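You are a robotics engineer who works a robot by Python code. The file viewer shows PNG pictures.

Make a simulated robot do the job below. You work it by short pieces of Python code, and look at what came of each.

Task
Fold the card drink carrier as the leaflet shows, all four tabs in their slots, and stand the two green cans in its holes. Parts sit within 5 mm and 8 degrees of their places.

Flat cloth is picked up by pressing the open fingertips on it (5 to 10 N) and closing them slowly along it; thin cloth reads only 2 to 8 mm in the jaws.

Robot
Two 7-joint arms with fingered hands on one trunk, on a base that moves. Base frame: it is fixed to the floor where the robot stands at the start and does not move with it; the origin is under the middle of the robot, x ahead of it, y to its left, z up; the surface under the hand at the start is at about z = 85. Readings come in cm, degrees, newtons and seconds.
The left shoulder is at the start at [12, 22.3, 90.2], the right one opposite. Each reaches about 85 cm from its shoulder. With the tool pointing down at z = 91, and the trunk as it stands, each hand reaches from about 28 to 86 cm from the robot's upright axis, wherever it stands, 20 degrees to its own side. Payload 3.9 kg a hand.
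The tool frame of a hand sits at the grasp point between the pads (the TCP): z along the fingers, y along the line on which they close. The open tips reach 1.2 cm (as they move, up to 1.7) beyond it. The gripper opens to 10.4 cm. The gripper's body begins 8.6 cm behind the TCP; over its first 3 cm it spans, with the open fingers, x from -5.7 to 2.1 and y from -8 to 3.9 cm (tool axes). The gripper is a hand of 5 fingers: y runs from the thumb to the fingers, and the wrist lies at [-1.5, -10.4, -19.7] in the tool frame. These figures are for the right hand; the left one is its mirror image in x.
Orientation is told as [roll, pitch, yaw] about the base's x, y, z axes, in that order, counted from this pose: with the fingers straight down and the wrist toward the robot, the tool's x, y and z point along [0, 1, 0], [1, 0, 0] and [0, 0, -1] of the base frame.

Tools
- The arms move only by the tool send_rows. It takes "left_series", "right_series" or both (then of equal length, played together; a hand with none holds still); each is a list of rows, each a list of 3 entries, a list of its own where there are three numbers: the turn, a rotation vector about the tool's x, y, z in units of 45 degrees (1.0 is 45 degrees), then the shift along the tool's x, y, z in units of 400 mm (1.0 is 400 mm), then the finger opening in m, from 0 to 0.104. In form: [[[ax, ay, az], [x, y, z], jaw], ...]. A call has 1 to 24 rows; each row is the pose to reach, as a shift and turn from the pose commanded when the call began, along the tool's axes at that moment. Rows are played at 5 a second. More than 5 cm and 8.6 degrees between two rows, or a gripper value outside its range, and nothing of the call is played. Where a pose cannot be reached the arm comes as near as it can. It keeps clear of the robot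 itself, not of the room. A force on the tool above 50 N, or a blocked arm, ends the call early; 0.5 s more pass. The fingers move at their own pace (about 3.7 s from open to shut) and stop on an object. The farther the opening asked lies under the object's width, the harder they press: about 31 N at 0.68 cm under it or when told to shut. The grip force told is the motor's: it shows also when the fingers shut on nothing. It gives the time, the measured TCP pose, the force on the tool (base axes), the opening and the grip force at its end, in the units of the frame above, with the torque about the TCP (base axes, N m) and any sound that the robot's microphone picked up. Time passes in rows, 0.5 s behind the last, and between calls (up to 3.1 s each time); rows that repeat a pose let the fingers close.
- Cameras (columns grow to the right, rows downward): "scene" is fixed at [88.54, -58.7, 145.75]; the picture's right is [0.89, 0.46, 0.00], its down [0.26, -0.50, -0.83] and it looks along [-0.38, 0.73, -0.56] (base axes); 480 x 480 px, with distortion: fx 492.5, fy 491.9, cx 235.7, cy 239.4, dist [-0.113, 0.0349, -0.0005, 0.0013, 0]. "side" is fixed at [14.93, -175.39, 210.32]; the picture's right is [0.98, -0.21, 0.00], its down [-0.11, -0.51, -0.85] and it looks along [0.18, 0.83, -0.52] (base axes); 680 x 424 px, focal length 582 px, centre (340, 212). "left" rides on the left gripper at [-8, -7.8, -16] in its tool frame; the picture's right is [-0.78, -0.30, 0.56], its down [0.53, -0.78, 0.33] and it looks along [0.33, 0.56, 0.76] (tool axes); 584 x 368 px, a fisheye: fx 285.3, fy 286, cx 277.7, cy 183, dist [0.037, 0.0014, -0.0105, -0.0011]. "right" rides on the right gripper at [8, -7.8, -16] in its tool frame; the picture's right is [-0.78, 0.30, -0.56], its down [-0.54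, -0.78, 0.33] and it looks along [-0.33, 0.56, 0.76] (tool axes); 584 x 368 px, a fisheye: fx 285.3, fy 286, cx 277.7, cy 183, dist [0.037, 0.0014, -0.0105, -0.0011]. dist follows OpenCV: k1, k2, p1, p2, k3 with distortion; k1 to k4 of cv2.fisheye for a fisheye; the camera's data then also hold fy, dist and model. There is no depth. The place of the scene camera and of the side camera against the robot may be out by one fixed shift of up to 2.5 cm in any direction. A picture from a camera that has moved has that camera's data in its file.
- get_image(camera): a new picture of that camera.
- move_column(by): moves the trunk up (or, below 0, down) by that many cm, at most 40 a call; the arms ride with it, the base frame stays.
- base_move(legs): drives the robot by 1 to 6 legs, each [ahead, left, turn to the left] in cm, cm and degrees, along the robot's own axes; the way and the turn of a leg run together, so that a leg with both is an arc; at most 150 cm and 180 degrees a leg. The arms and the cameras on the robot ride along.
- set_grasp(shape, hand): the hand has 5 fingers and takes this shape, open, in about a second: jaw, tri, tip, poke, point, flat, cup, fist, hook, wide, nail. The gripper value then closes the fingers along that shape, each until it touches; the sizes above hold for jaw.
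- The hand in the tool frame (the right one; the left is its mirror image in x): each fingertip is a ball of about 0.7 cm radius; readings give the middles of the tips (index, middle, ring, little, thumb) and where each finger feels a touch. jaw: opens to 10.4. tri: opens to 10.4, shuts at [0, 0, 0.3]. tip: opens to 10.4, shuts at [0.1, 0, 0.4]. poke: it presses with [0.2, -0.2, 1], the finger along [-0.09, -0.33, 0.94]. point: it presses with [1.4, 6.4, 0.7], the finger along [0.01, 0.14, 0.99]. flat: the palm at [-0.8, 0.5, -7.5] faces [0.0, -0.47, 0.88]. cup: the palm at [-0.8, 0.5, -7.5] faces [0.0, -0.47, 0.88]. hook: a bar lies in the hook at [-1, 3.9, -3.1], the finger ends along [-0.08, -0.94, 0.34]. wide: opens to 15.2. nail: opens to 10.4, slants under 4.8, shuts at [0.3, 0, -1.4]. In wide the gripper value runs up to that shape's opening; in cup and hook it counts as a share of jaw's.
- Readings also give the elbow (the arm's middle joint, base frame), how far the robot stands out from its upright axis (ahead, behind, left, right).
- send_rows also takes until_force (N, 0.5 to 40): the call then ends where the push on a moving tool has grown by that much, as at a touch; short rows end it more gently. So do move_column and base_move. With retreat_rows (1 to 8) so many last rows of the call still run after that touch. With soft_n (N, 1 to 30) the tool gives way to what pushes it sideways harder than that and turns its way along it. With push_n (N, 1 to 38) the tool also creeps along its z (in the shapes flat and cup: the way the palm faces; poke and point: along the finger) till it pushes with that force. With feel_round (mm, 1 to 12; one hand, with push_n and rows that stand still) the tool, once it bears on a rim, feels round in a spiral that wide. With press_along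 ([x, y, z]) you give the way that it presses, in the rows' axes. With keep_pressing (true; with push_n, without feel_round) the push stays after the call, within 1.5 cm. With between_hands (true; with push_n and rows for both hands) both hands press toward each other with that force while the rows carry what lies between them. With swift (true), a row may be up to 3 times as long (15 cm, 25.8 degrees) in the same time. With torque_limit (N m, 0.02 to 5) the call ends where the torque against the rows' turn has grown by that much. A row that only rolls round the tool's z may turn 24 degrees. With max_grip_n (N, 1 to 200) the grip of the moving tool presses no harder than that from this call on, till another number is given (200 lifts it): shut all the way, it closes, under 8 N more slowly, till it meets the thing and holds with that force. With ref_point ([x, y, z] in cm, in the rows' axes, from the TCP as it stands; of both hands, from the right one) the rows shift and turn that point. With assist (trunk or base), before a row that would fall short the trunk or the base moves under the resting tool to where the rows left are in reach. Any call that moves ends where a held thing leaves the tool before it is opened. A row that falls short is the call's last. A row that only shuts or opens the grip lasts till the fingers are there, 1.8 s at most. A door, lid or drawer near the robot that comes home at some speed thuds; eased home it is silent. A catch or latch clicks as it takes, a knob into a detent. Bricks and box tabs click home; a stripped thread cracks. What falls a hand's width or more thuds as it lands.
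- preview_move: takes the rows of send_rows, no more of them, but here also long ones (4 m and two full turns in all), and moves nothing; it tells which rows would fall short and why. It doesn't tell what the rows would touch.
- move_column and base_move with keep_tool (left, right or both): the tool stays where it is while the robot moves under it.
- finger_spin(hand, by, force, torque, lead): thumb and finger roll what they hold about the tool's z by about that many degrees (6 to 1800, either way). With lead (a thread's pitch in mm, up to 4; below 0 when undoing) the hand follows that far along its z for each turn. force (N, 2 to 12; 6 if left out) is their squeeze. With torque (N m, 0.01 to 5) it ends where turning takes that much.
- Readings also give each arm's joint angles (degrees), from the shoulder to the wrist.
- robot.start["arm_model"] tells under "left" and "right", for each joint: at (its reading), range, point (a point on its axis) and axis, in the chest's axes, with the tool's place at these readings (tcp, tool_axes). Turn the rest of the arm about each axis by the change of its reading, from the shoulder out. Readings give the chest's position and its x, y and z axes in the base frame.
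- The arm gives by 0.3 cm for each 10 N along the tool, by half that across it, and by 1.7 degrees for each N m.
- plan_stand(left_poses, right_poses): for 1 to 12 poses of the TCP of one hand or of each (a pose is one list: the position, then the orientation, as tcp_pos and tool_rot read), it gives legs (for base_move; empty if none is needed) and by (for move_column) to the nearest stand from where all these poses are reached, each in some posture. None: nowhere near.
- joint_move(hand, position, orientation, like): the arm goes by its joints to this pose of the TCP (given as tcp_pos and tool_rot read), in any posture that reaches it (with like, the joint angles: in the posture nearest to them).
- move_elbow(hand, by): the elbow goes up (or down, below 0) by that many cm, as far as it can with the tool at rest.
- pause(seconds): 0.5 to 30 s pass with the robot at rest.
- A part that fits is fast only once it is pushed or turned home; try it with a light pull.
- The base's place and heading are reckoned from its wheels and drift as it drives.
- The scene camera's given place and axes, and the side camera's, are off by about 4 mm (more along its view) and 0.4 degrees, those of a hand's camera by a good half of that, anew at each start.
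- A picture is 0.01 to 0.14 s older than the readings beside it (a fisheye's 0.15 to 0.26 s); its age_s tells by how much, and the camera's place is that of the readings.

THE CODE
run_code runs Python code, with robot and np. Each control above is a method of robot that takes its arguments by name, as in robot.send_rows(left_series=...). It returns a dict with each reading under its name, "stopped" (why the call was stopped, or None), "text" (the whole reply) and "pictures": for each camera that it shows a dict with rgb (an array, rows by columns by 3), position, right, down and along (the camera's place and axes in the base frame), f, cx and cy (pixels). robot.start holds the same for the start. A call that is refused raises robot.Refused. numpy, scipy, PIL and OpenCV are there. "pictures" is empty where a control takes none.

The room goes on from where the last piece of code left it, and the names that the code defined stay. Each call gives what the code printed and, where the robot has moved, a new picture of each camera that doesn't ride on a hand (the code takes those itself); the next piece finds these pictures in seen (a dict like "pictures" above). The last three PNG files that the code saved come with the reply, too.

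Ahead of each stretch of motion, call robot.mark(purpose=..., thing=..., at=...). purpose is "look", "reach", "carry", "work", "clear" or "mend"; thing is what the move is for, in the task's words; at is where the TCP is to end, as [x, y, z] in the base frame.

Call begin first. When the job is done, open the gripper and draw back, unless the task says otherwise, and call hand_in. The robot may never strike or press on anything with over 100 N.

Request:
begin()

```text
The code runs in /workdir/runs/start0.
clock: 0.0
left_tcp_pos: [53.71, 27.89, 112.01]
left_tool_rot: [-0.1, 0.1, 0.0]
left_contact_force: [-0.5, 0.2, -0.5]
left_moment: [-0.01, 0.02, -0.01]
left_opening: 10.36
left_gripper_force: 0.0
left_shape: jaw
left_fingertips: [[-0.54, 5.82, 0.27], [1.08, 5.88, 0.45], [2.78, 5.93, -0.04], [4.32, 5.68, -1.92], [0.0, -5.91, 0.21]]
left_joint angles: [152.4, 41.3, -65.8, 75.0, 84.8, -115.4, 33.0]
left_elbow: [31.56, 42.53, 107.0]
right_tcp_pos: [44.82, -16.53, 109.12]
right_tool_rot: [-0.1, 0.1, -0.1]
right_contact_force: [-1.1, -0.1, -0.3]
right_moment: [-0.01, 0.0, -0.02]
right_opening: 10.38
right_gripper_force: 0.1
right_shape: jaw
right_fingertips: [[0.63, 5.8, 0.26], [-1.12, 5.93, 0.44], [-2.73, 5.92, 0.0], [-4.3, 5.74, -1.85], [-0.05, -5.89, 0.2]]
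right_joint angles: [157.9, 38.1, -68.4, 96.7, -79.8, 115.3, -117.9]
right_elbow: [30.48, -41.22, 110.08]
trunk travel left (down, up): [-5.4, 33.7]
robot x, y, heading: [-0.12, -0.06, -0.1]
stands out: [61.3, 45.6, 50.2, 48.7]
chest position: [8.51, 0.15, 91.66]
chest axes: [[0.92, -0.0001, -0.3919], [0.0, 1.0, -0.0004], [0.3919, 0.0003, 0.92]]
at 0 s; pictures: scene, side
```

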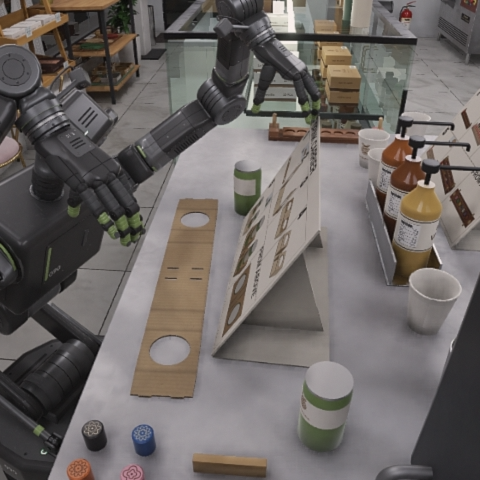

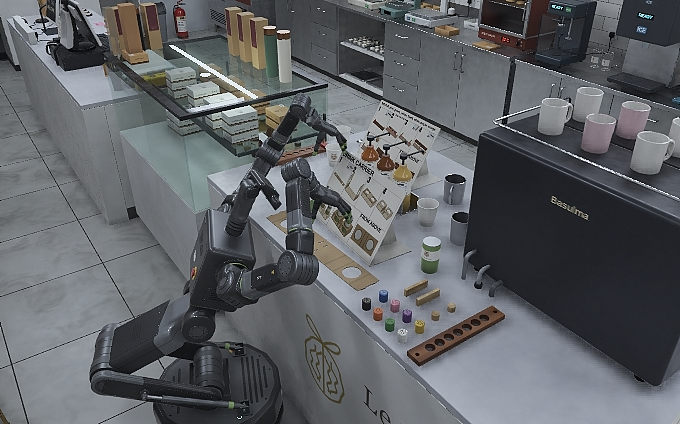

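```python
from PIL import Image
import cv2, json
print(robot.start.keys())
P={}
for c in ['scene','side','left','right']:
    r=robot.get_image(camera=c)
    P[c]=r['pictures'][c]
    print(c,{k:v for k,v in P[c].items() if k!='rgb'})
def save(p,name,s=2,box=None):
    im=Image.fromarray(np.asarray(p['rgb'] if isinstance(p,dict) else p).astype(np.uint8))
    if box: im=im.crop(box)
    im=im.resize((int(im.width*s),int(im.height*s)),Image.LANCZOS)
    im.save(name)
save(P['left'],'l.png');save(P['right'],'r.png');save(P['scene'],'s.png')
print(robot.start['arm_model'])
```

```text
dict_keys(['stopped', 'text', 'clock', 'left_tcp_pos', 'left_tool_rot', 'left_contact_force', 'left_moment', 'left_opening', 'left_gripper_force', 'left_shape', 'left_fingertips', 'left_joint angles', 'left_elbow', 'right_tcp_pos', 'right_tool_rot', 'right_contact_force', 'right_moment', 'right_opening', 'right_gripper_force', 'right_shape', 'right_fingertips', 'right_joint angles', 'right_elbow', 'trunk travel left (down, up)', 'robot x, y, heading', 'stands out', 'chest position', 'chest axes', 'pictures', 'arm_model'])
scene {'position': array([ 88.54, -58.7 , 145.75]), 'right': array([0.8875, 0.4608, 0.    ]), 'down': array([ 0.2601, -0.501 , -0.8255]), 'along': array([-0.3803,  0.7326, -0.5645]), 'f': 492.5, 'cx': 235.7, 'cy': 239.4, 'fy': 491.9, 'dist': array([-0.113 ,  0.0349, -0.0005,  0.0013,  0.    ]), 'model': 'radial', 'age_s': 0.114}
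side {'position': array([  14.93, -175.39,  210.32]), 'right': array([ 0.9779, -0.2092,  0.    ]), 'down': array([-0.1089, -0.5092, -0.8537]), 'along': array([ 0.1786,  0.8348, -0.5207]), 'f': 582.5, 'cx': 340.0, 'cy': 212.0, 'age_s': 0.115}
left {'position': array([ 45.94,  19.72, 127.99]), 'right': array([-0.2967, -0.7766, -0.5558]), 'down': array([-0.778 ,  0.5341, -0.3309]), 'along': array([ 0.5538,  0.3342, -0.7626]), 'f': 285.3, 'cx': 277.7, 'cy': 183.0, 'fy': 286.0, 'dist': array([ 0.037 ,  0.0014, -0.0105, -0.0011]), 'model': 'fisheye', 'age_s': 0.237}
right {'position': array([ 37.12,  -8.3 , 125.15]), 'right': array([ 0.2981, -0.7764,  0.5552]), 'down': array([-0.7765, -0.5355, -0.332 ]), 'along': array([ 0.555 , -0.3323, -0.7626]), 'f': 285.3, 'cx': 277.7, 'cy': 183.0, 'fy': 286.0, 'dist': array([ 0.037 ,  0.0014, -0.0105, -0.0011]), 'model': 'fisheye', 'age_s': 0.237}
{'left': {'at': [152.43, 41.26, -65.81, 75.01, 84.8, -115.36, 32.99], 'range': [[-66.0, 170.0], [-23.0, 147.0], [-147.0, 147.0], [2.0, 144.0], [-164.0, 164.0], [-115.0, 115.0], [-172.0, 172.0]], 'point': [[3.7, 15.32, -0.01], [3.7, 22.27, -0.01], [7.1, 28.75, 6.55], [14.86, 42.5, 23.31], [15.62, 39.37, 32.65], [15.73, 29.25, 50.55], [20.5, 29.25, 47.81]], 'axis': [[0.0001, -1.0, -0.0003], [-0.8879, -0.0003, 0.4601], [-0.3458, -0.6593, -0.6677], [0.9343, -0.3079, -0.1798], [-0.0054, 0.492, -0.8706], [-0.2704, -0.8389, -0.4725], [-0.8676, -0.0004, 0.4972]], 'slides': [False, False, False, False, False, False, False], 'tcp': [33.1, 27.76, 36.53], 'tool_axes': [[-0.0004, 1.0, 0.0001], [0.9192, 0.0004, 0.3937], [0.3937, 0.0002, -0.9192]]}, 'right': {'at': [157.89, 38.15, -68.41, 96.71, -79.82, 115.32, -117.94], 'range': [[-66.0, 170.0], [-23.0, 147.0], [-147.0, 147.0], [2.0, 144.0], [-164.0, 164.0],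 [-115.0, 115.0], [-172.0, 172.0]], 'point': [[3.71, -15.39, -0.02], [3.71, -22.34, -0.02], [6.6, -28.41, 7.14], [13.08, -41.12, 25.21], [12.08, -34.45, 32.43], [8.78, -18.04, 44.37], [13.55, -18.03, 41.64]], 'axis': [[0.0001, -1.0, -0.0003], [0.9276, 0.0003, -0.3735], [0.2938, -0.6179, 0.7293], [-0.9474, -0.2896, 0.1363], [-0.1604, 0.7982, 0.5807], [-0.44, 0.4688, -0.7659], [0.8673, 0.0007, -0.4978]], 'slides': [False, False, False, False, False, False, False], 'tcp': [26.14, -16.52, 30.34], 'tool_axes': [[-0.0005, 1.0, 0.0006], [0.9195, 0.0002, 0.393], [0.393, 0.0007, -0.9195]]}}
at 0 s; pictures: l.png, r.png, s.png
```

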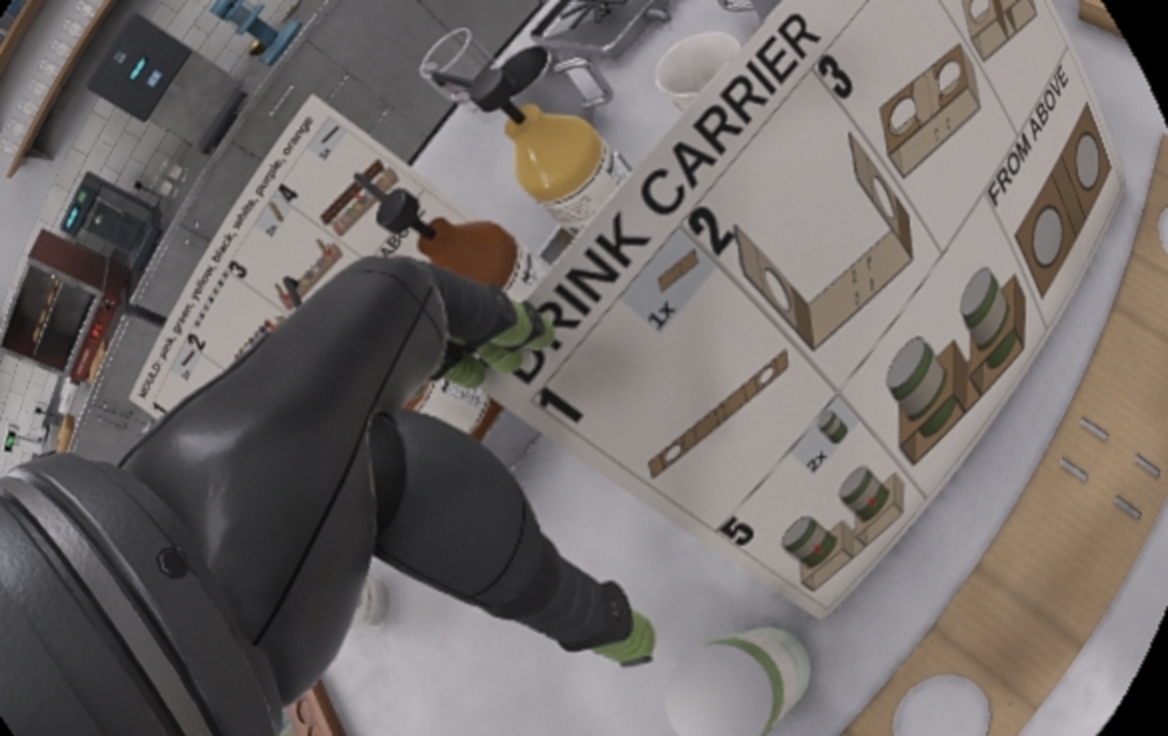

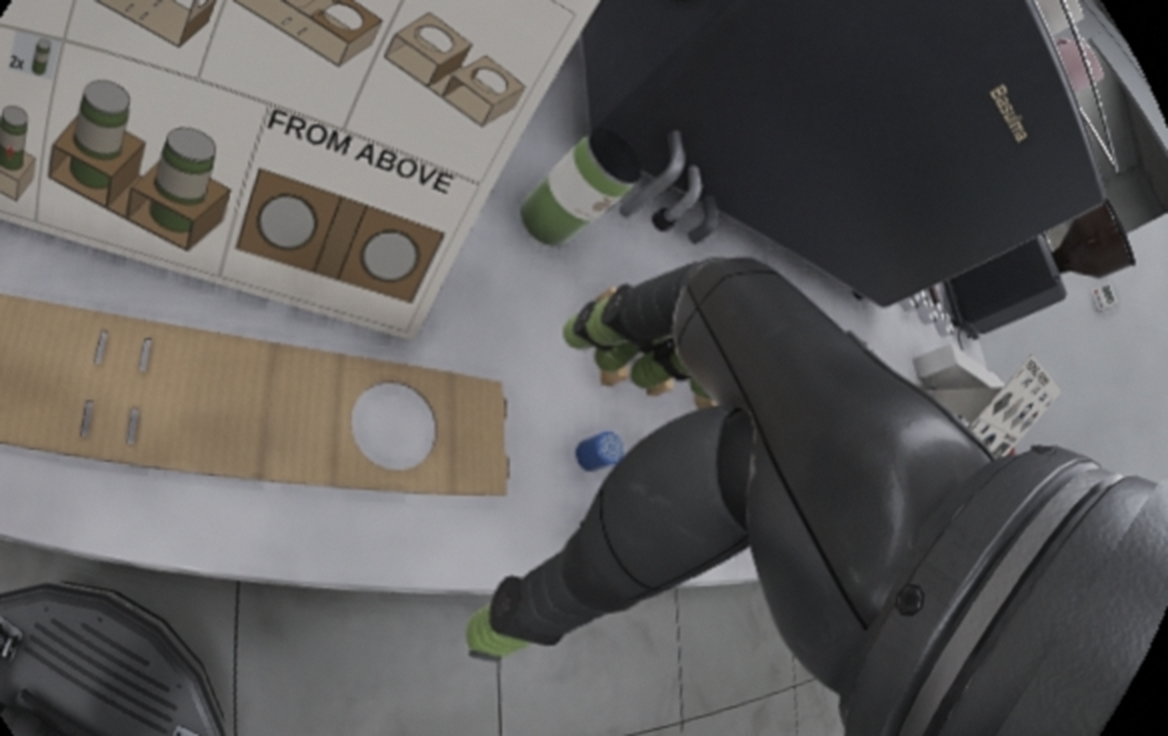

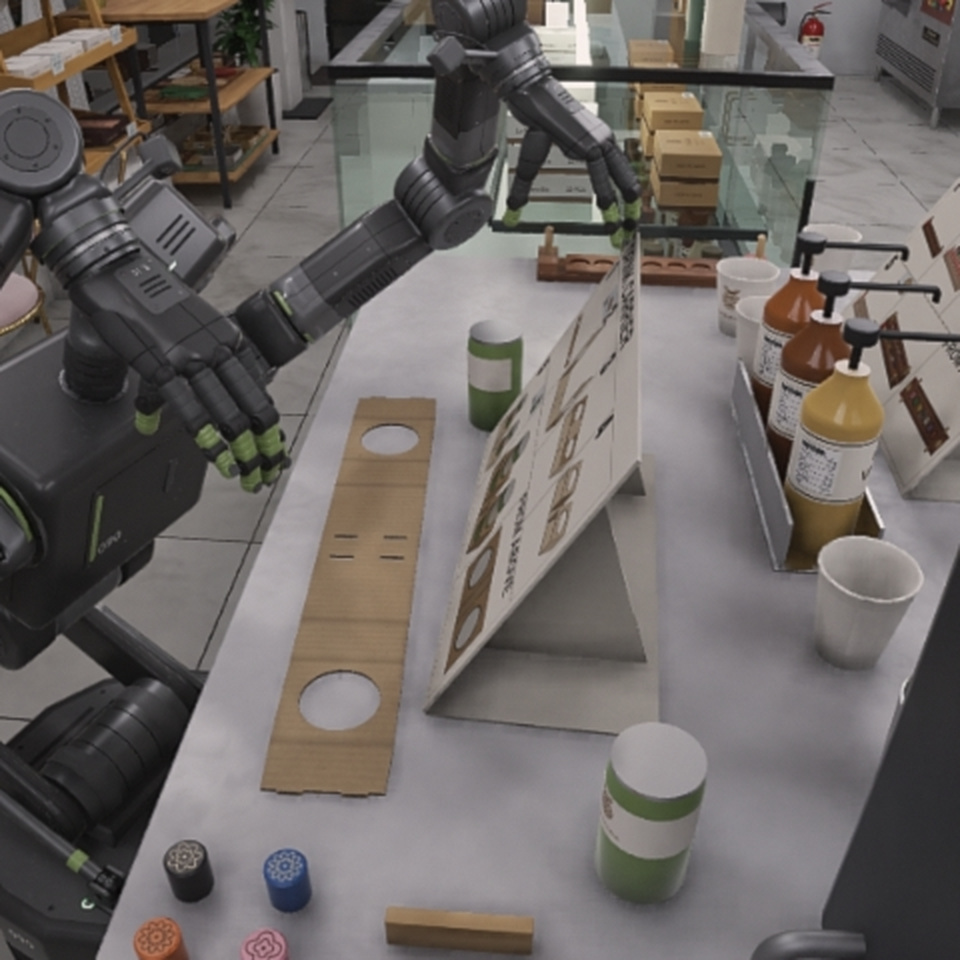

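```python
def proj(p,X):
    X=np.asarray(X,float); sh=X.shape[:-1]; X=X.reshape(-1,3)
    d=X-np.asarray(p['position'])
    x=d@np.asarray(p['right']);y=d@np.asarray(p['down']);z=d@np.asarray(p['along'])
    m=p.get('model'); fy=p.get('fy',p['f'])
    if m=='fisheye':
        r=np.hypot(x,y); th=np.arctan2(r,z); k=p['dist']
        td=th*(1+k[0]*th**2+k[1]*th**4+k[2]*th**6+k[3]*th**8)
        s=td/np.maximum(r,1e-9); u=x*s;v=y*s
        u=np.where(th>1.45,1e3,u)
    else:
        u=x/z;v=y/z
        if m=='radial':
            k1,k2,p1,p2,k3=p['dist']; r2=u*u+v*v
            s=1+k1*r2+k2*r2**2+k3*r2**3
            u,v=u*s+2*p1*u*v+p2*(r2+2*u*u), v*s+p1*(r2+2*v*v)+2*p2*u*v
    return np.stack([u*p['f']+p['cx'],v*fy+p['cy']],-1).reshape(*sh,2)
def ray(p,uv):
    m=p.get('model'); fy=p.get('fy',p['f'])
    K=np.array([[p['f'],0,p['cx']],[0,fy,p['cy']],[0,0,1.]])
    a=np.array([[uv]],float)
    if m=='fisheye':
        u=(uv[0]-p['cx'])/p['f'];v=(uv[1]-p['cy'])/fy; td=np.hypot(u,v);th=td;k=p['dist']
        for i in range(30): th=td/(1+k[0]*th**2+k[1]*th**4+k[2]*th**6+k[3]*th**8)
        c=np.array([np.sin(th)*u/td,np.sin(th)*v/td,np.cos(th)])
    elif m=='radial':
        n=cv2.undistortPoints(a,K,np.array(p['dist']))[0,0]; c=np.array([n[0],n[1],1])
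    else: c=np.array([(uv[0]-p['cx'])/p['f'],(uv[1]-p['cy'])/fy,1])
    d=c[0]*np.asarray(p['right'])+c[1]*np.asarray(p['down'])+c[2]*np.asarray(p['along'])
    return np.asarray(p['position'],float),d/np.linalg.norm(d)
def onz(p,uv,z=85):
    o,d=ray(p,uv); return o+d*(z-o[2])/d[2]
def tri(obs):
    A=np.zeros((3,3));b=np.zeros(3)
    rs=[ray(p,uv) for p,uv in obs]
    for o,d in rs:
        M=np.eye(3)-np.outer(d,d);A+=M;b+=M@o
    X=np.linalg.solve(A,b)
    return X,[float(np.linalg.norm(np.cross(X-o,d))) for o,d in rs]
def warp(p,O,U,V,w,h,s):
    i,j=np.meshgrid(np.arange(int(w*s)),np.arange(int(h*s)))
    X=np.asarray(O)+i[...,None]/s*np.asarray(U)+j[...,None]/s*np.asarray(V)
    uv=proj(p,X).astype(np.float32)
    return cv2.remap(np.asarray(p['rgb']).astype(np.uint8),uv[...,0],uv[...,1],cv2.INTER_CUBIC)
def avg(c,n=6):
    ps=[robot.get_image(camera=c)['pictures'][c] for i in range(n)]
    p=dict(ps[-1]); p['rgb']=np.mean([np.asarray(q['rgb'],float) for q in ps],0).round().astype(np.uint8); return p
for c in P: 
    q=avg(c,6); print(c,np.abs(q['rgb'].astype(float)-P[c]['rgb']).mean()); P[c]=q
P0=dict(P)
def persp(p,cen,fov,n=900,up=(0,0,1)):
    o,d=ray(p,cen); r=np.cross(d,up); r/=np.linalg.norm(r); dn=np.cross(d,r)
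    t=np.tan(np.radians(fov/2))*10
    return warp(p,o+10*d-t*r-t*dn,r,dn,2*t,2*t,n/(2*t))
Image.fromarray(persp(P['left'],(430,150),70,1100)).save('a.png')
Image.fromarray(persp(P['right'],(140,60),65,1100)).save('b.png')
save(P['side'],'c.png',6,(290,130,460,300))
print(robot.pause.__doc__)
```

```text
scene 0.6219227430555555
side 0.6179256844247133
left 10.586745582688108
right 2.4569761887035932
None
at 0 s; pictures: a.png, b.png, c.png
```

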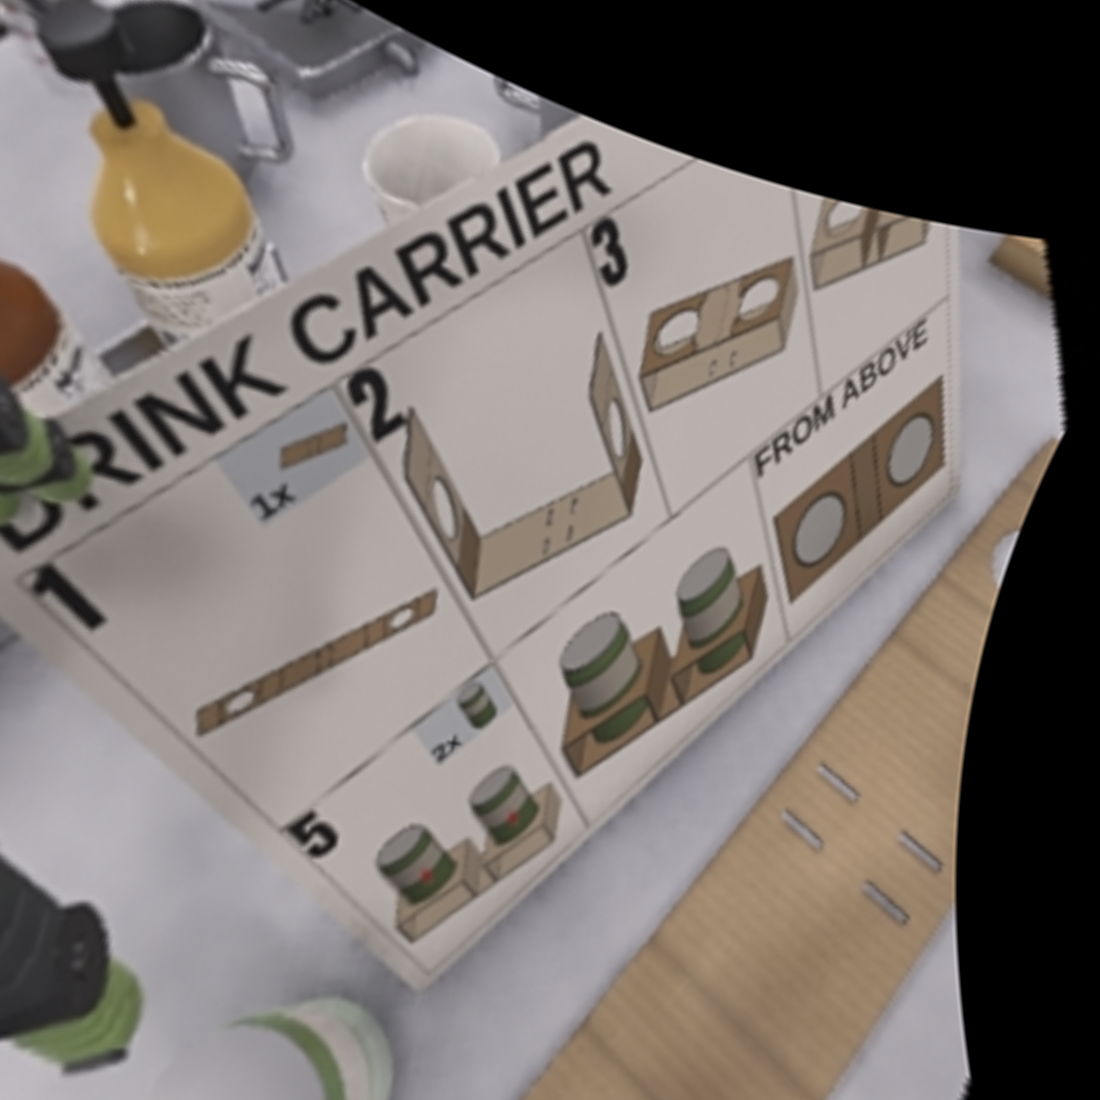

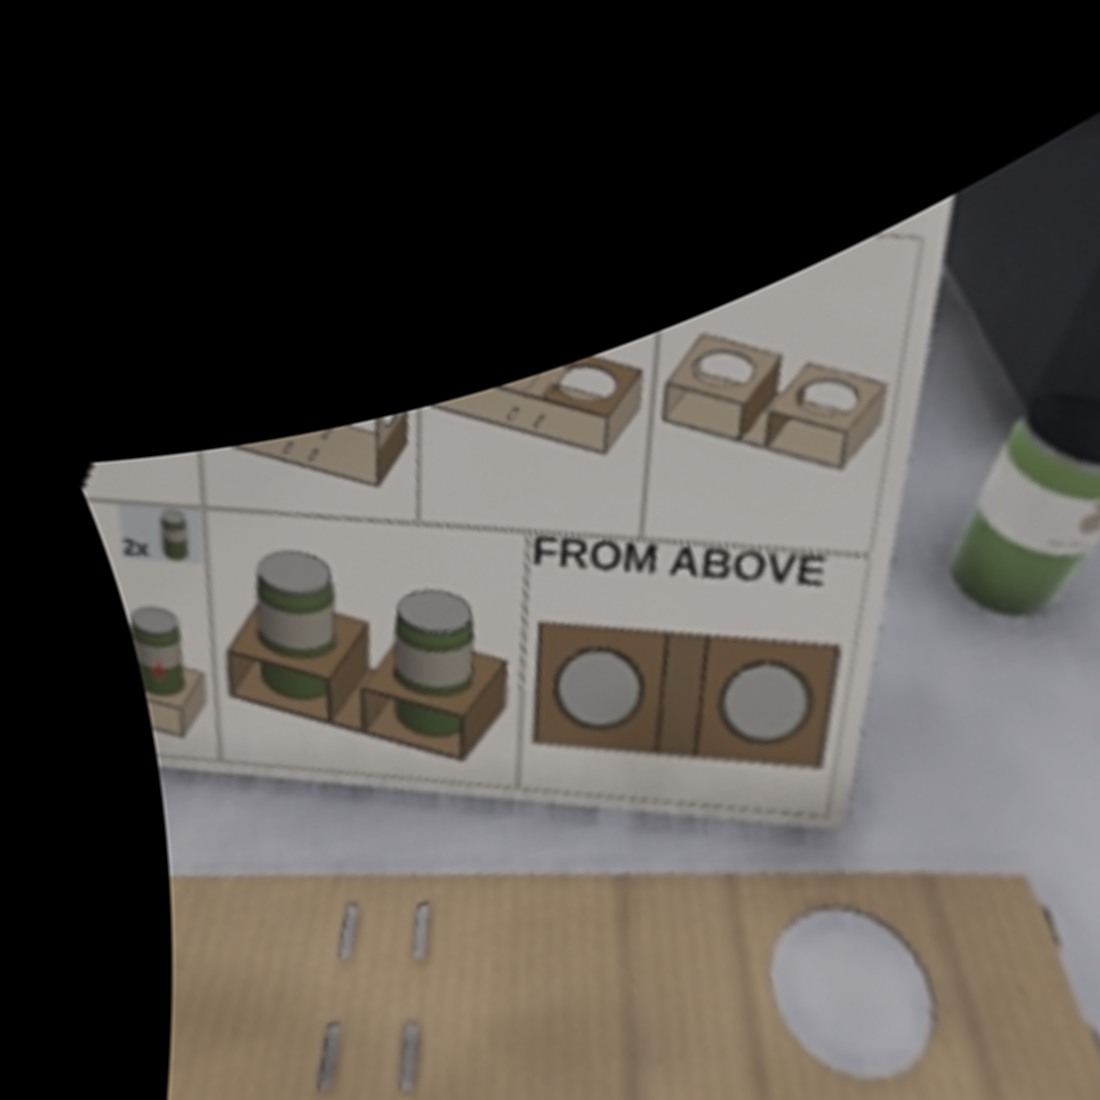

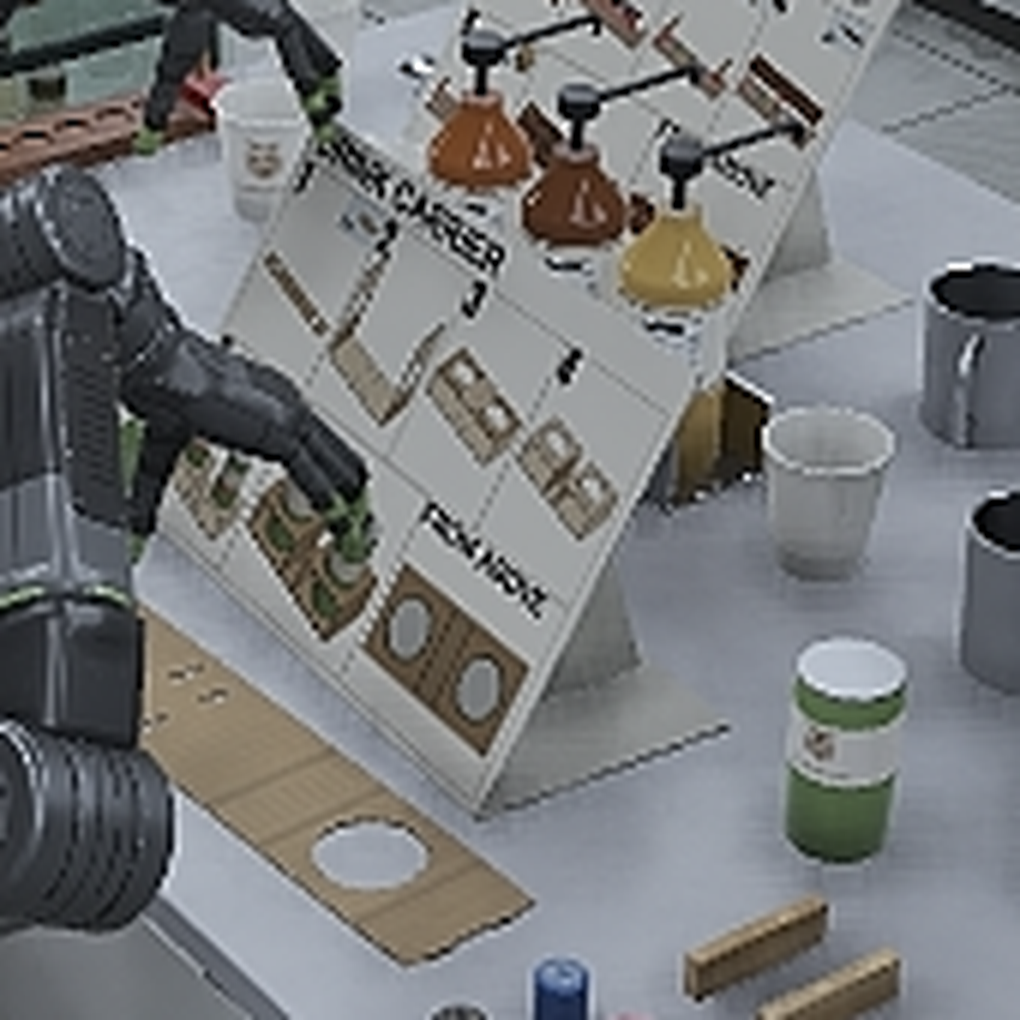

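```python
def top(p,x0,x1,y0,y1,z=85,s=12,grid=5):
    # image: right = -y, down = -x
    im=warp(p,[x1,y1,z],[0,-1,0],[-1,0,0],y1-y0,x1-x0,s).copy()
    if grid:
        ov=im.copy()
        for x in np.arange(np.ceil(x0/grid)*grid,x1,grid):
            r=int(round((x1-x)*s)); cv2.line(ov,(0,r),(im.shape[1],r),(0,255,255),1); cv2.putText(im,'%g'%x,(2,r-2),0,0.45,(255,0,0),1);cv2.putText(ov,'%g'%x,(2,r-2),0,0.45,(255,0,0),1)
        for y in np.arange(np.ceil(y0/grid)*grid,y1,grid):
            c=int(round((y1-y)*s)); cv2.line(ov,(c,0),(c,im.shape[0]),(0,255,255),1); cv2.putText(im,'%g'%y,(c+2,12),0,0.45,(255,0,0),1);cv2.putText(ov,'%g'%y,(c+2,12),0,0.45,(255,0,0),1)
        im=(im*0.75+ov*0.25).astype(np.uint8)
    return im
for c,n in (('scene','a'),('left','b'),('right','c')):
    Image.fromarray(top(P[c],20,85,-50,55,85,13)).save(n+'.png')
```

```text
at 0 s; pictures: a.png, b.png, c.png
```

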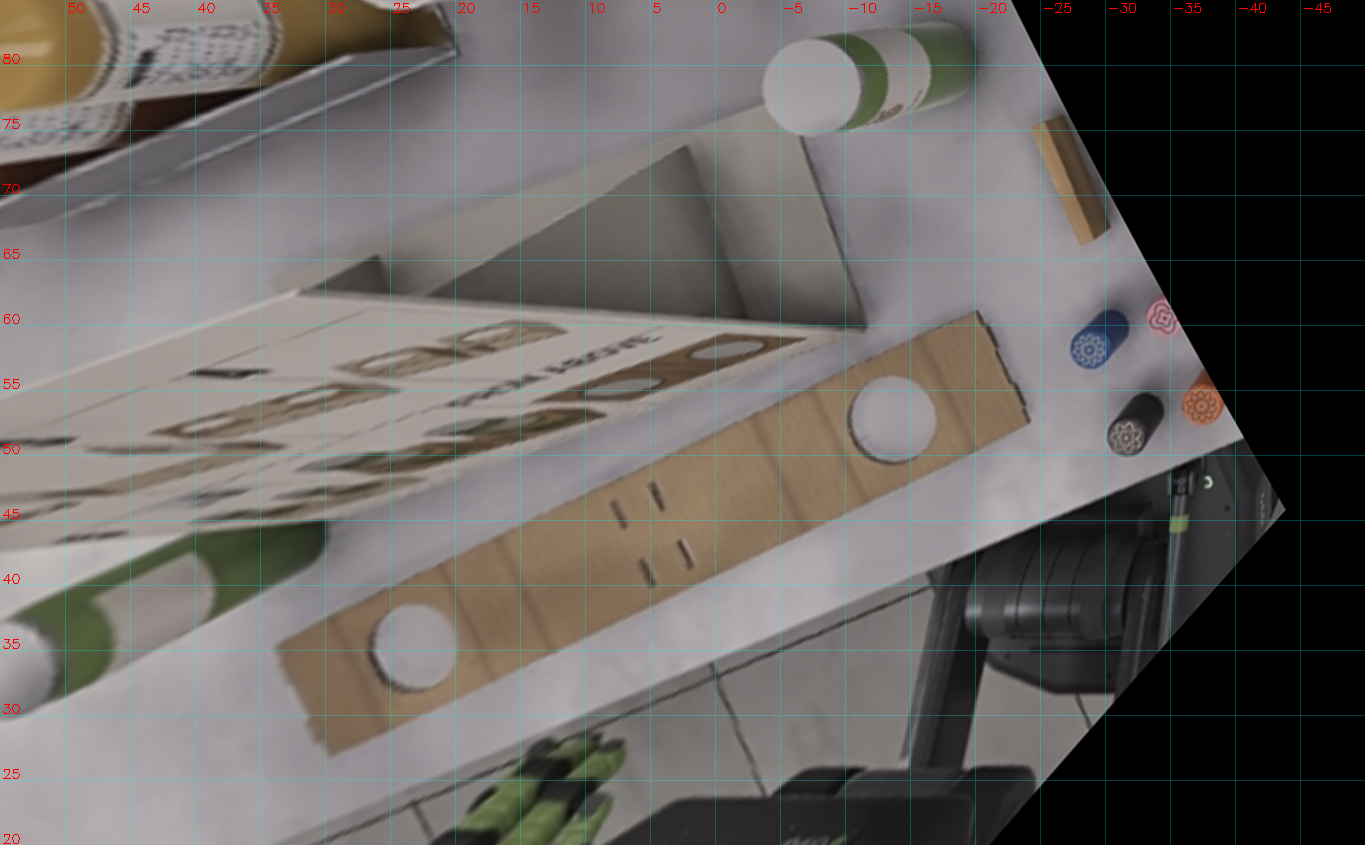

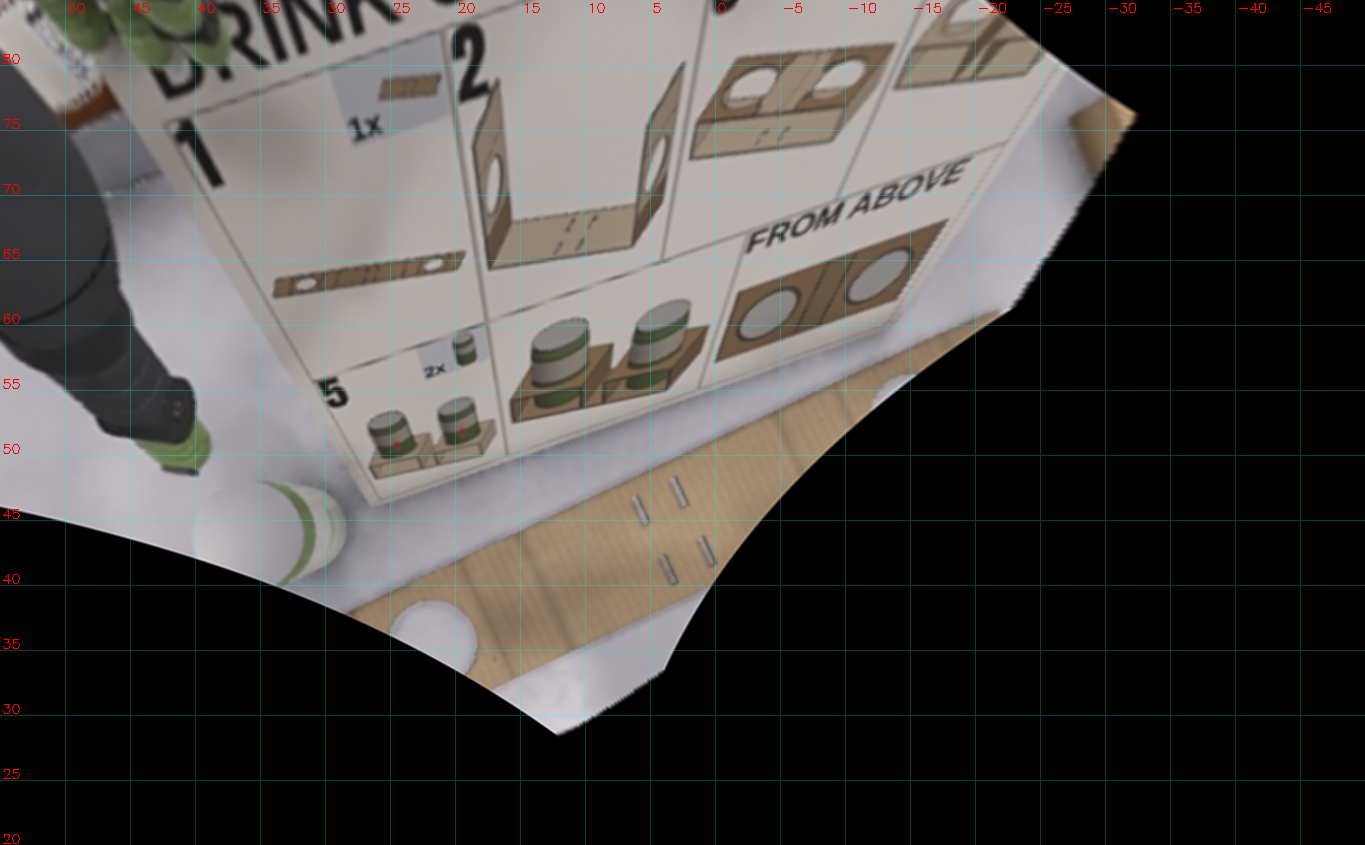

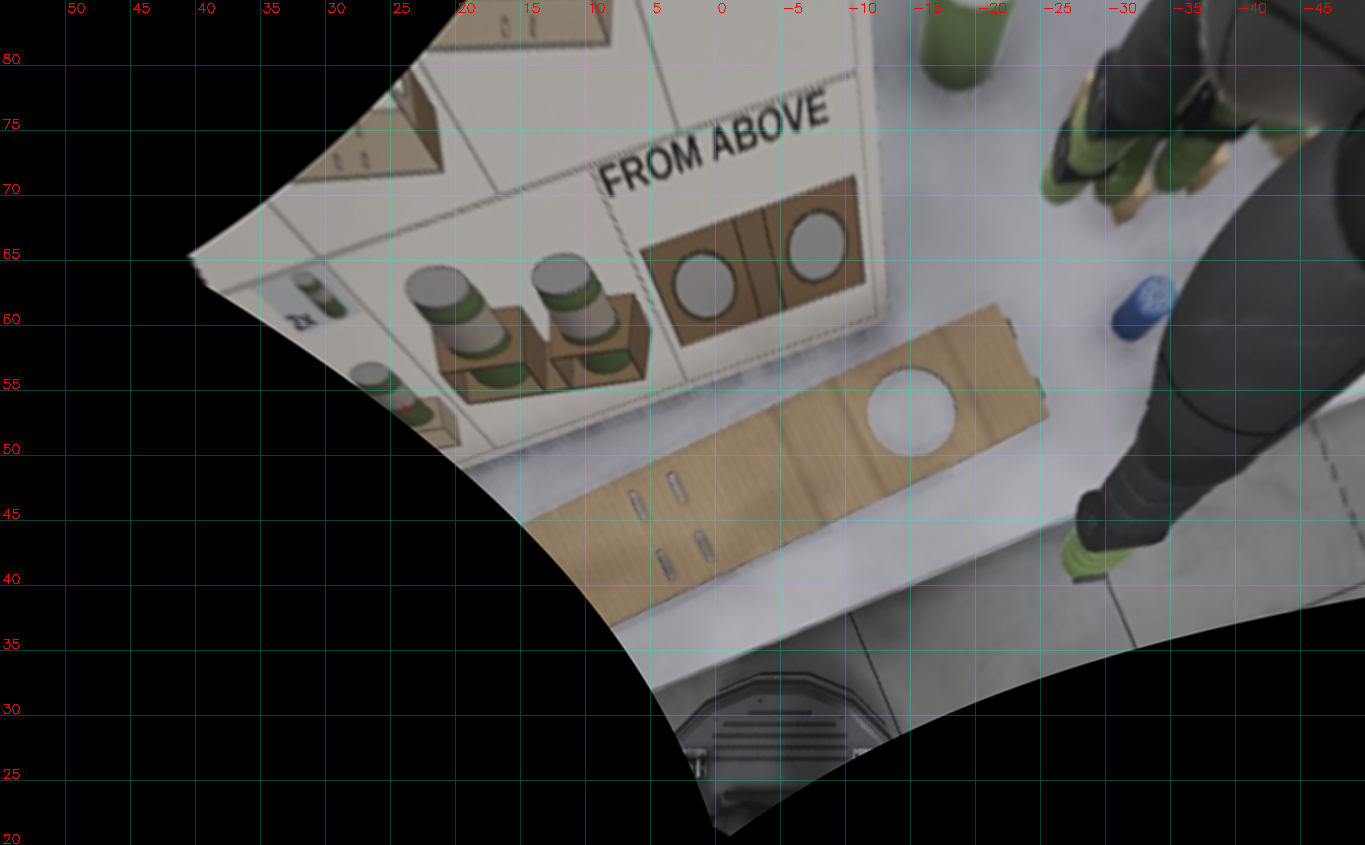

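```python
CC=np.array([44.45,3.35,85.]); TH=25.2
def frame(th):
    t=np.radians(th); return np.array([np.cos(t),np.sin(t),0]),np.array([-np.sin(t),np.cos(t),0])
A,B=frame(TH); Z=np.array([0,0,1.])
def W(a,b,h): return CC+a*A+b*B+h*Z
def Cf(X): d=np.asarray(X)-CC; return np.array([d@A,d@B,d@Z]).T
def gridim(im,u0,v0,s,grid,du=-1,dv=-1):
    ov=im.copy()
    H,Wd=im.shape[:2]
    lo,hi=sorted([v0,v0+dv*H/s])
    for x in np.arange(np.ceil(lo/grid)*grid,hi,grid):
        r=int(round((x-v0)*dv*s)); cv2.line(ov,(0,r),(Wd,r),(0,255,255),1)
        for I in (im,ov): cv2.putText(I,'%g'%x,(2,r-2),0,0.45,(255,0,0),1)
    lo,hi=sorted([u0,u0+du*Wd/s])
    for y in np.arange(np.ceil(lo/grid)*grid,hi,grid):
        c=int(round((y-u0)*du*s)); cv2.line(ov,(c,0),(c,H),(0,255,255),1)
        for I in (im,ov): cv2.putText(I,'%g'%y,(c+2,12),0,0.45,(255,0,0),1)
    return (im*0.78+ov*0.22).astype(np.uint8)
def ctop(p,a0,a1,b0,b1,h=0.15,s=30,grid=2):
    im=warp(p,W(a1,b1,h),-B,-A,b1-b0,a1-a0,s).copy()
    return gridim(im,b1,a1,s,grid) if grid else im
Image.fromarray(np.vstack([ctop(P['right'],-12,11,-38,6,s=32)])).save('a.png')
Image.fromarray(np.vstack([ctop(P['left'],-12,16,-10,34,s=32)])).save('b.png')
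Image.fromarray(np.vstack([ctop(P['scene'],-13,16,-42,42,s=18),ctop(P['side'],-13,16,-42,42,s=18)])).save('c.png')
```

```text
at 0 s; pictures: a.png, b.png, c.png
```

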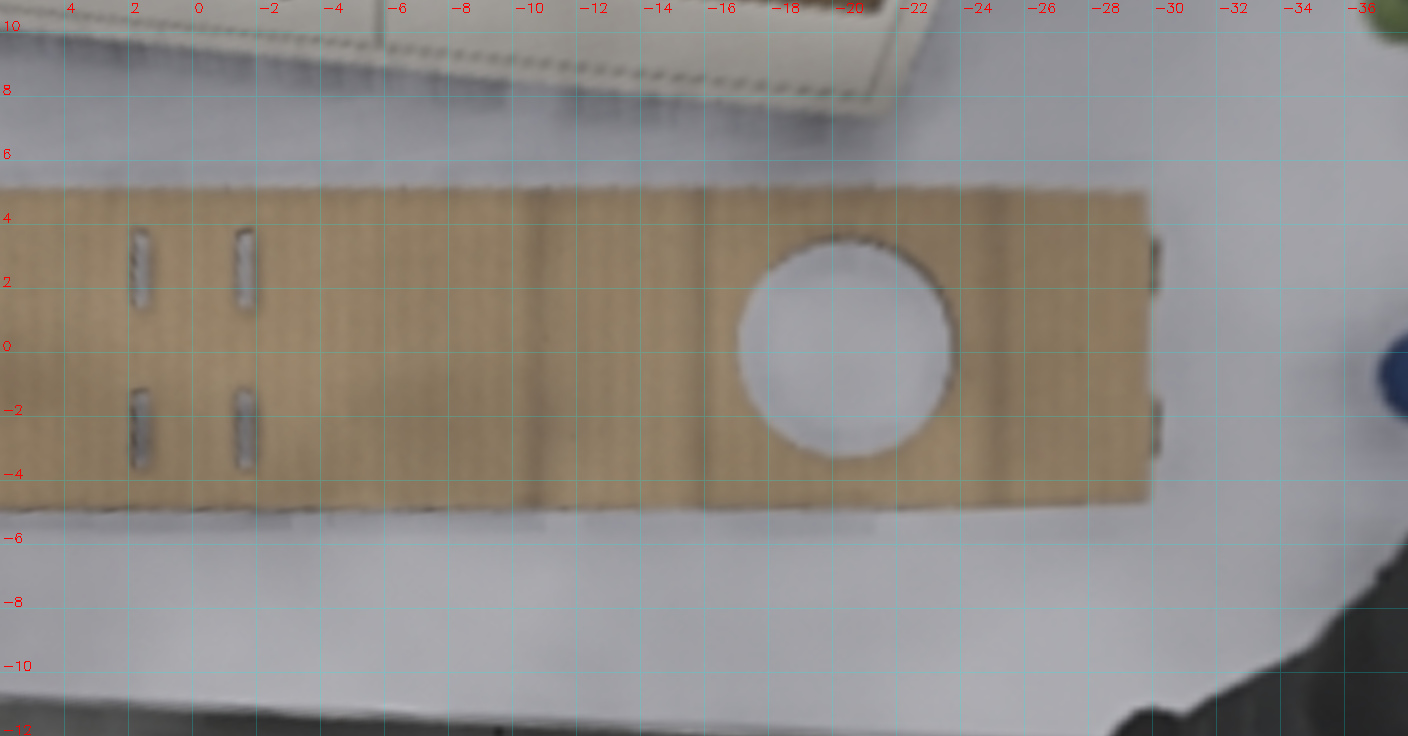

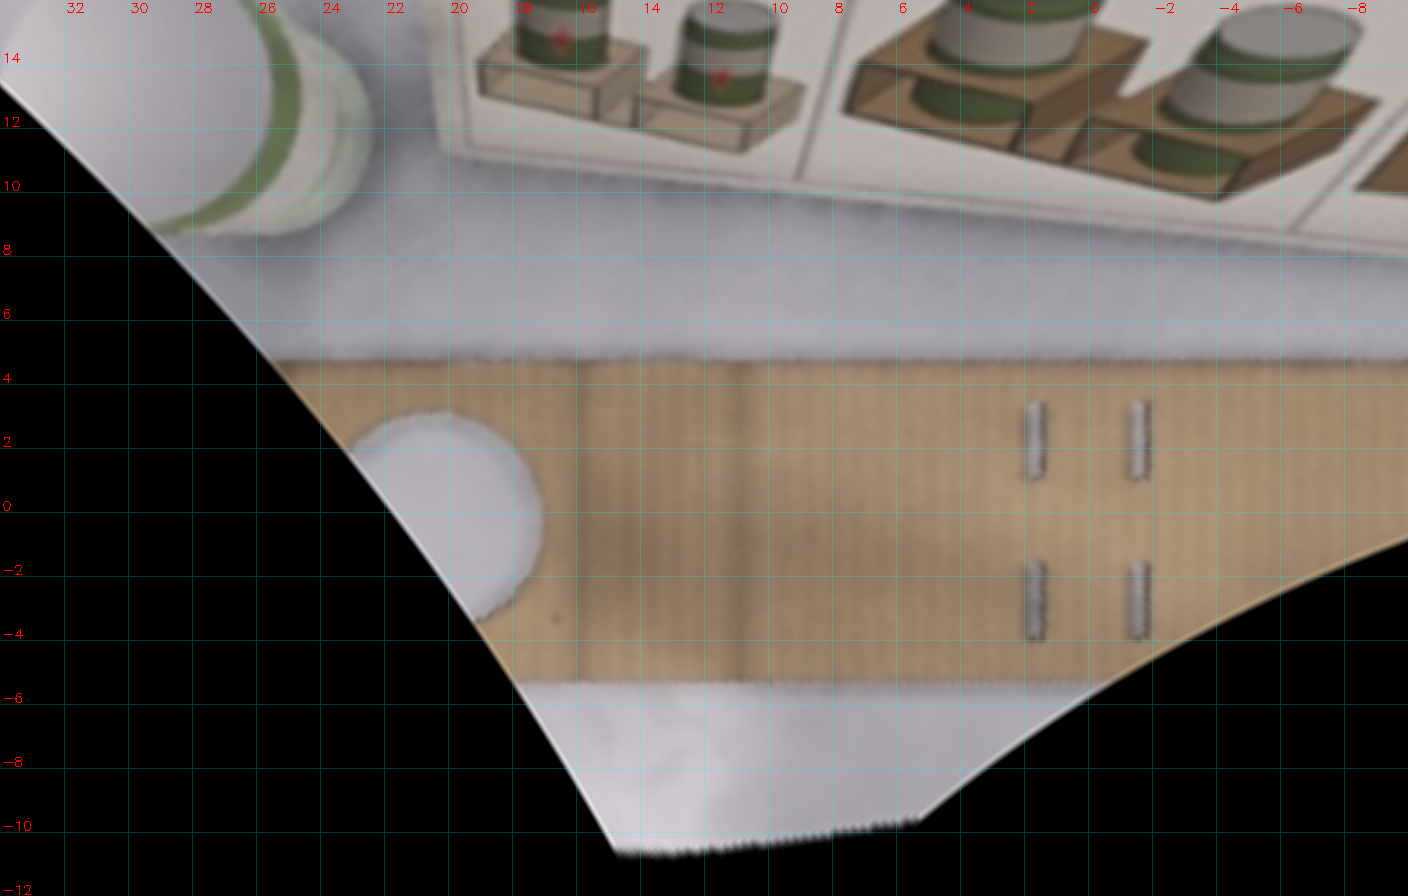

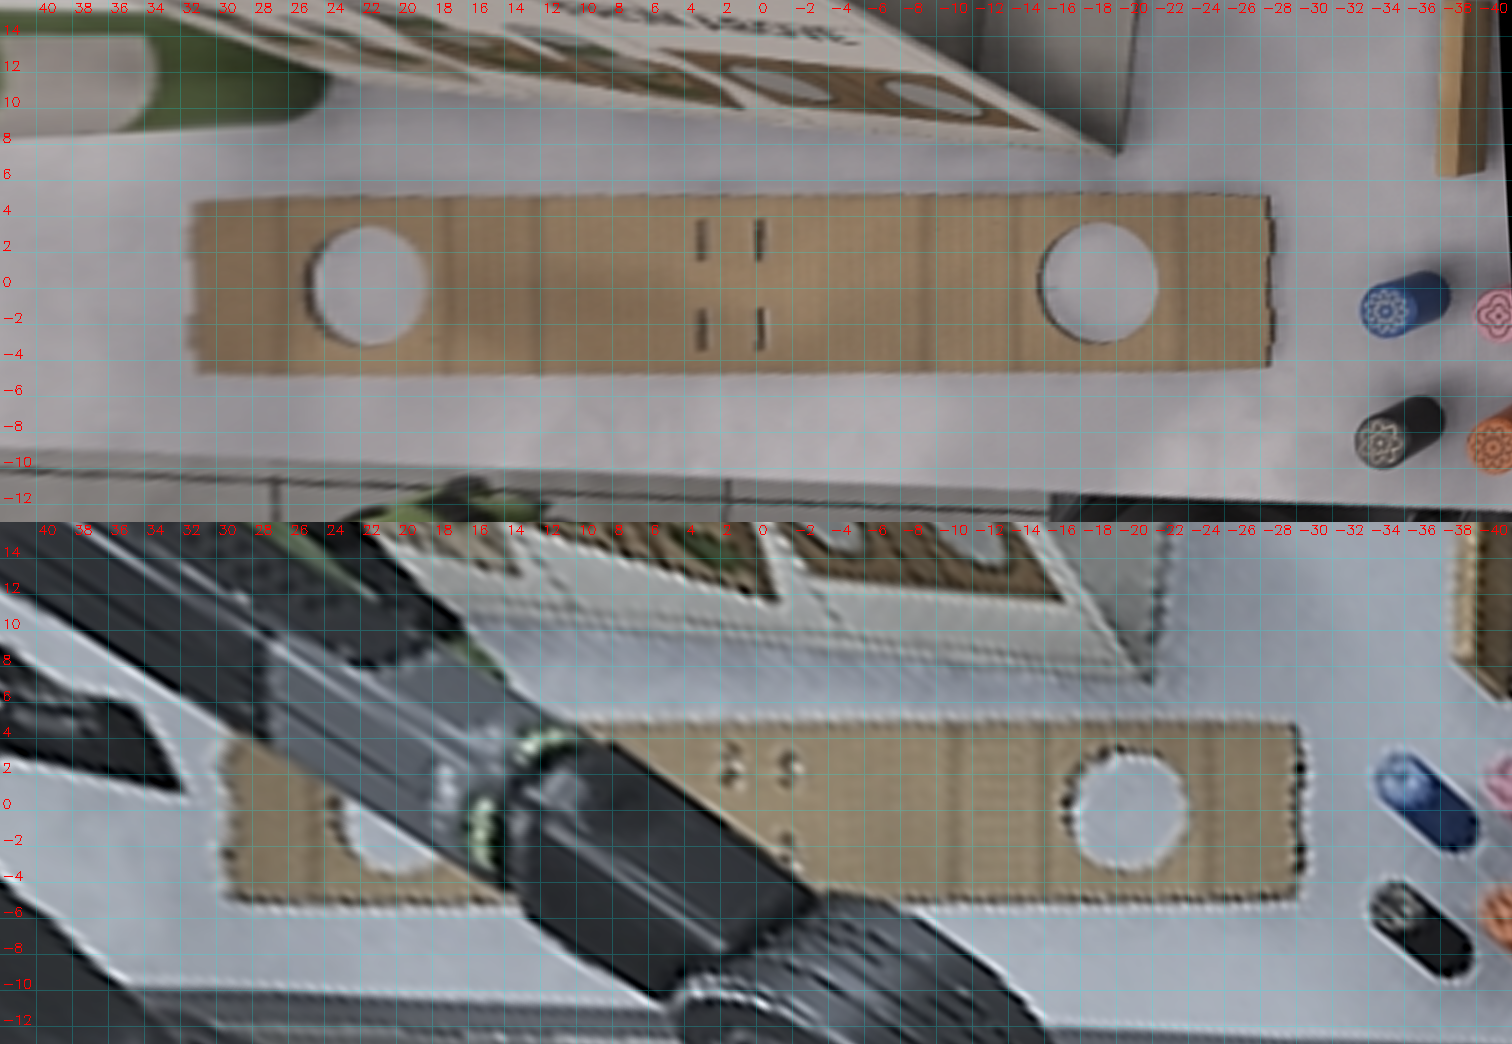

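```python
save(P['scene'],'a.png',9,(110,310,230,420))
save(P['scene'],'b.png',7,(10,90,180,260))
save(P['side'],'c.png',3,(70,80,520,424))
from scipy.spatial.transform import Rotation as Ro
from scipy.optimize import least_squares
AM=robot.start['arm_model']
def rotm(ax,t):
    ax=np.asarray(ax,float); ax=ax/np.linalg.norm(ax); K=np.array([[0,-ax[2],ax[1]],[ax[2],0,-ax[0]],[-ax[1],ax[0],0]])
    return np.eye(3)+np.sin(t)*K+(1-np.cos(t))*K@K
def fk(h,q,full=False):
    m=AM[h]; R=np.eye(3); t=np.zeros(3); pts=[];axs=[]
    for i in range(7):
        p=np.array(m['point'][i]); ax=np.array(m['axis'][i])
        pts.append(R@p+t); axs.append(R@ax)
        Ri=rotm(ax,np.radians(q[i]-m['at'][i]))
        t=R@(p-Ri@p)+t; R=R@Ri
    pos=R@np.array(m['tcp'])+t; Rt=R@np.array(m['tool_axes']).T
    return (pos,Rt,np.array(pts),np.array(axs)) if full else (pos,Rt)
np.set_printoptions(precision=2,suppress=True,linewidth=160)
for h in ('left','right'):
    o=fk(h,np.zeros(7),True); print(h); 
    for x in o: print(x)
R0=np.array([[0,1,0],[1,0,0],[0,0,-1.]]).T
def rpy2R(r): return Ro.from_euler('xyz',r,degrees=True).as_matrix()@R0
def R2rpy(R): return Ro.from_matrix(R@R0.T).as_euler('xyz',degrees=True)
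print(Cf(P['right']['position']),Cf(P['left']['position']),Cf(P['scene']['position']))
```

```text
left
[  0.42  20.79 -85.06]
[[-0.   0.8 -0.6]
 [ 1.   0.   0. ]
 [ 0.  -0.6 -0.8]]
[[  3.7   15.32  -0.01]
 [  3.7   22.27  -0.01]
 [  3.73  22.27  -9.83]
 [  5.8   22.28 -32.77]
 [  3.82  22.29 -42.45]
 [  3.89  22.29 -63.01]
 [  3.9   22.28 -68.51]]
[[ 0. -1. -0.]
 [ 1.  0.  0.]
 [-0. -0.  1.]
 [ 0. -1. -0.]
 [-0. -0.  1.]
 [ 0. -1. -0.]
 [-0. -0.  1.]]
right
[  0.44 -20.82 -85.07]
[[-0.   0.8 -0.6]
 [ 1.   0.   0. ]
 [ 0.  -0.6 -0.8]]
[[  3.71 -15.39  -0.02]
 [  3.71 -22.34  -0.02]
 [  3.74 -22.34  -9.85]
 [  5.81 -22.34 -32.77]
 [  3.85 -22.33 -42.46]
 [  3.91 -22.33 -63.02]
 [  3.92 -22.32 -68.51]]
[[ 0. -1. -0.]
 [-1. -0. -0.]
 [ 0.  0. -1.]
 [-0. -1. -0.]
 [ 0.  0. -1.]
 [-0. -1. -0.]
 [ 0.  0. -1.]]
[-11.59  -7.42  40.15] [ 8.32 14.18 42.99] [ 13.47 -74.92  60.75]
at 0 s; pictures: a.png, b.png, c.png
```

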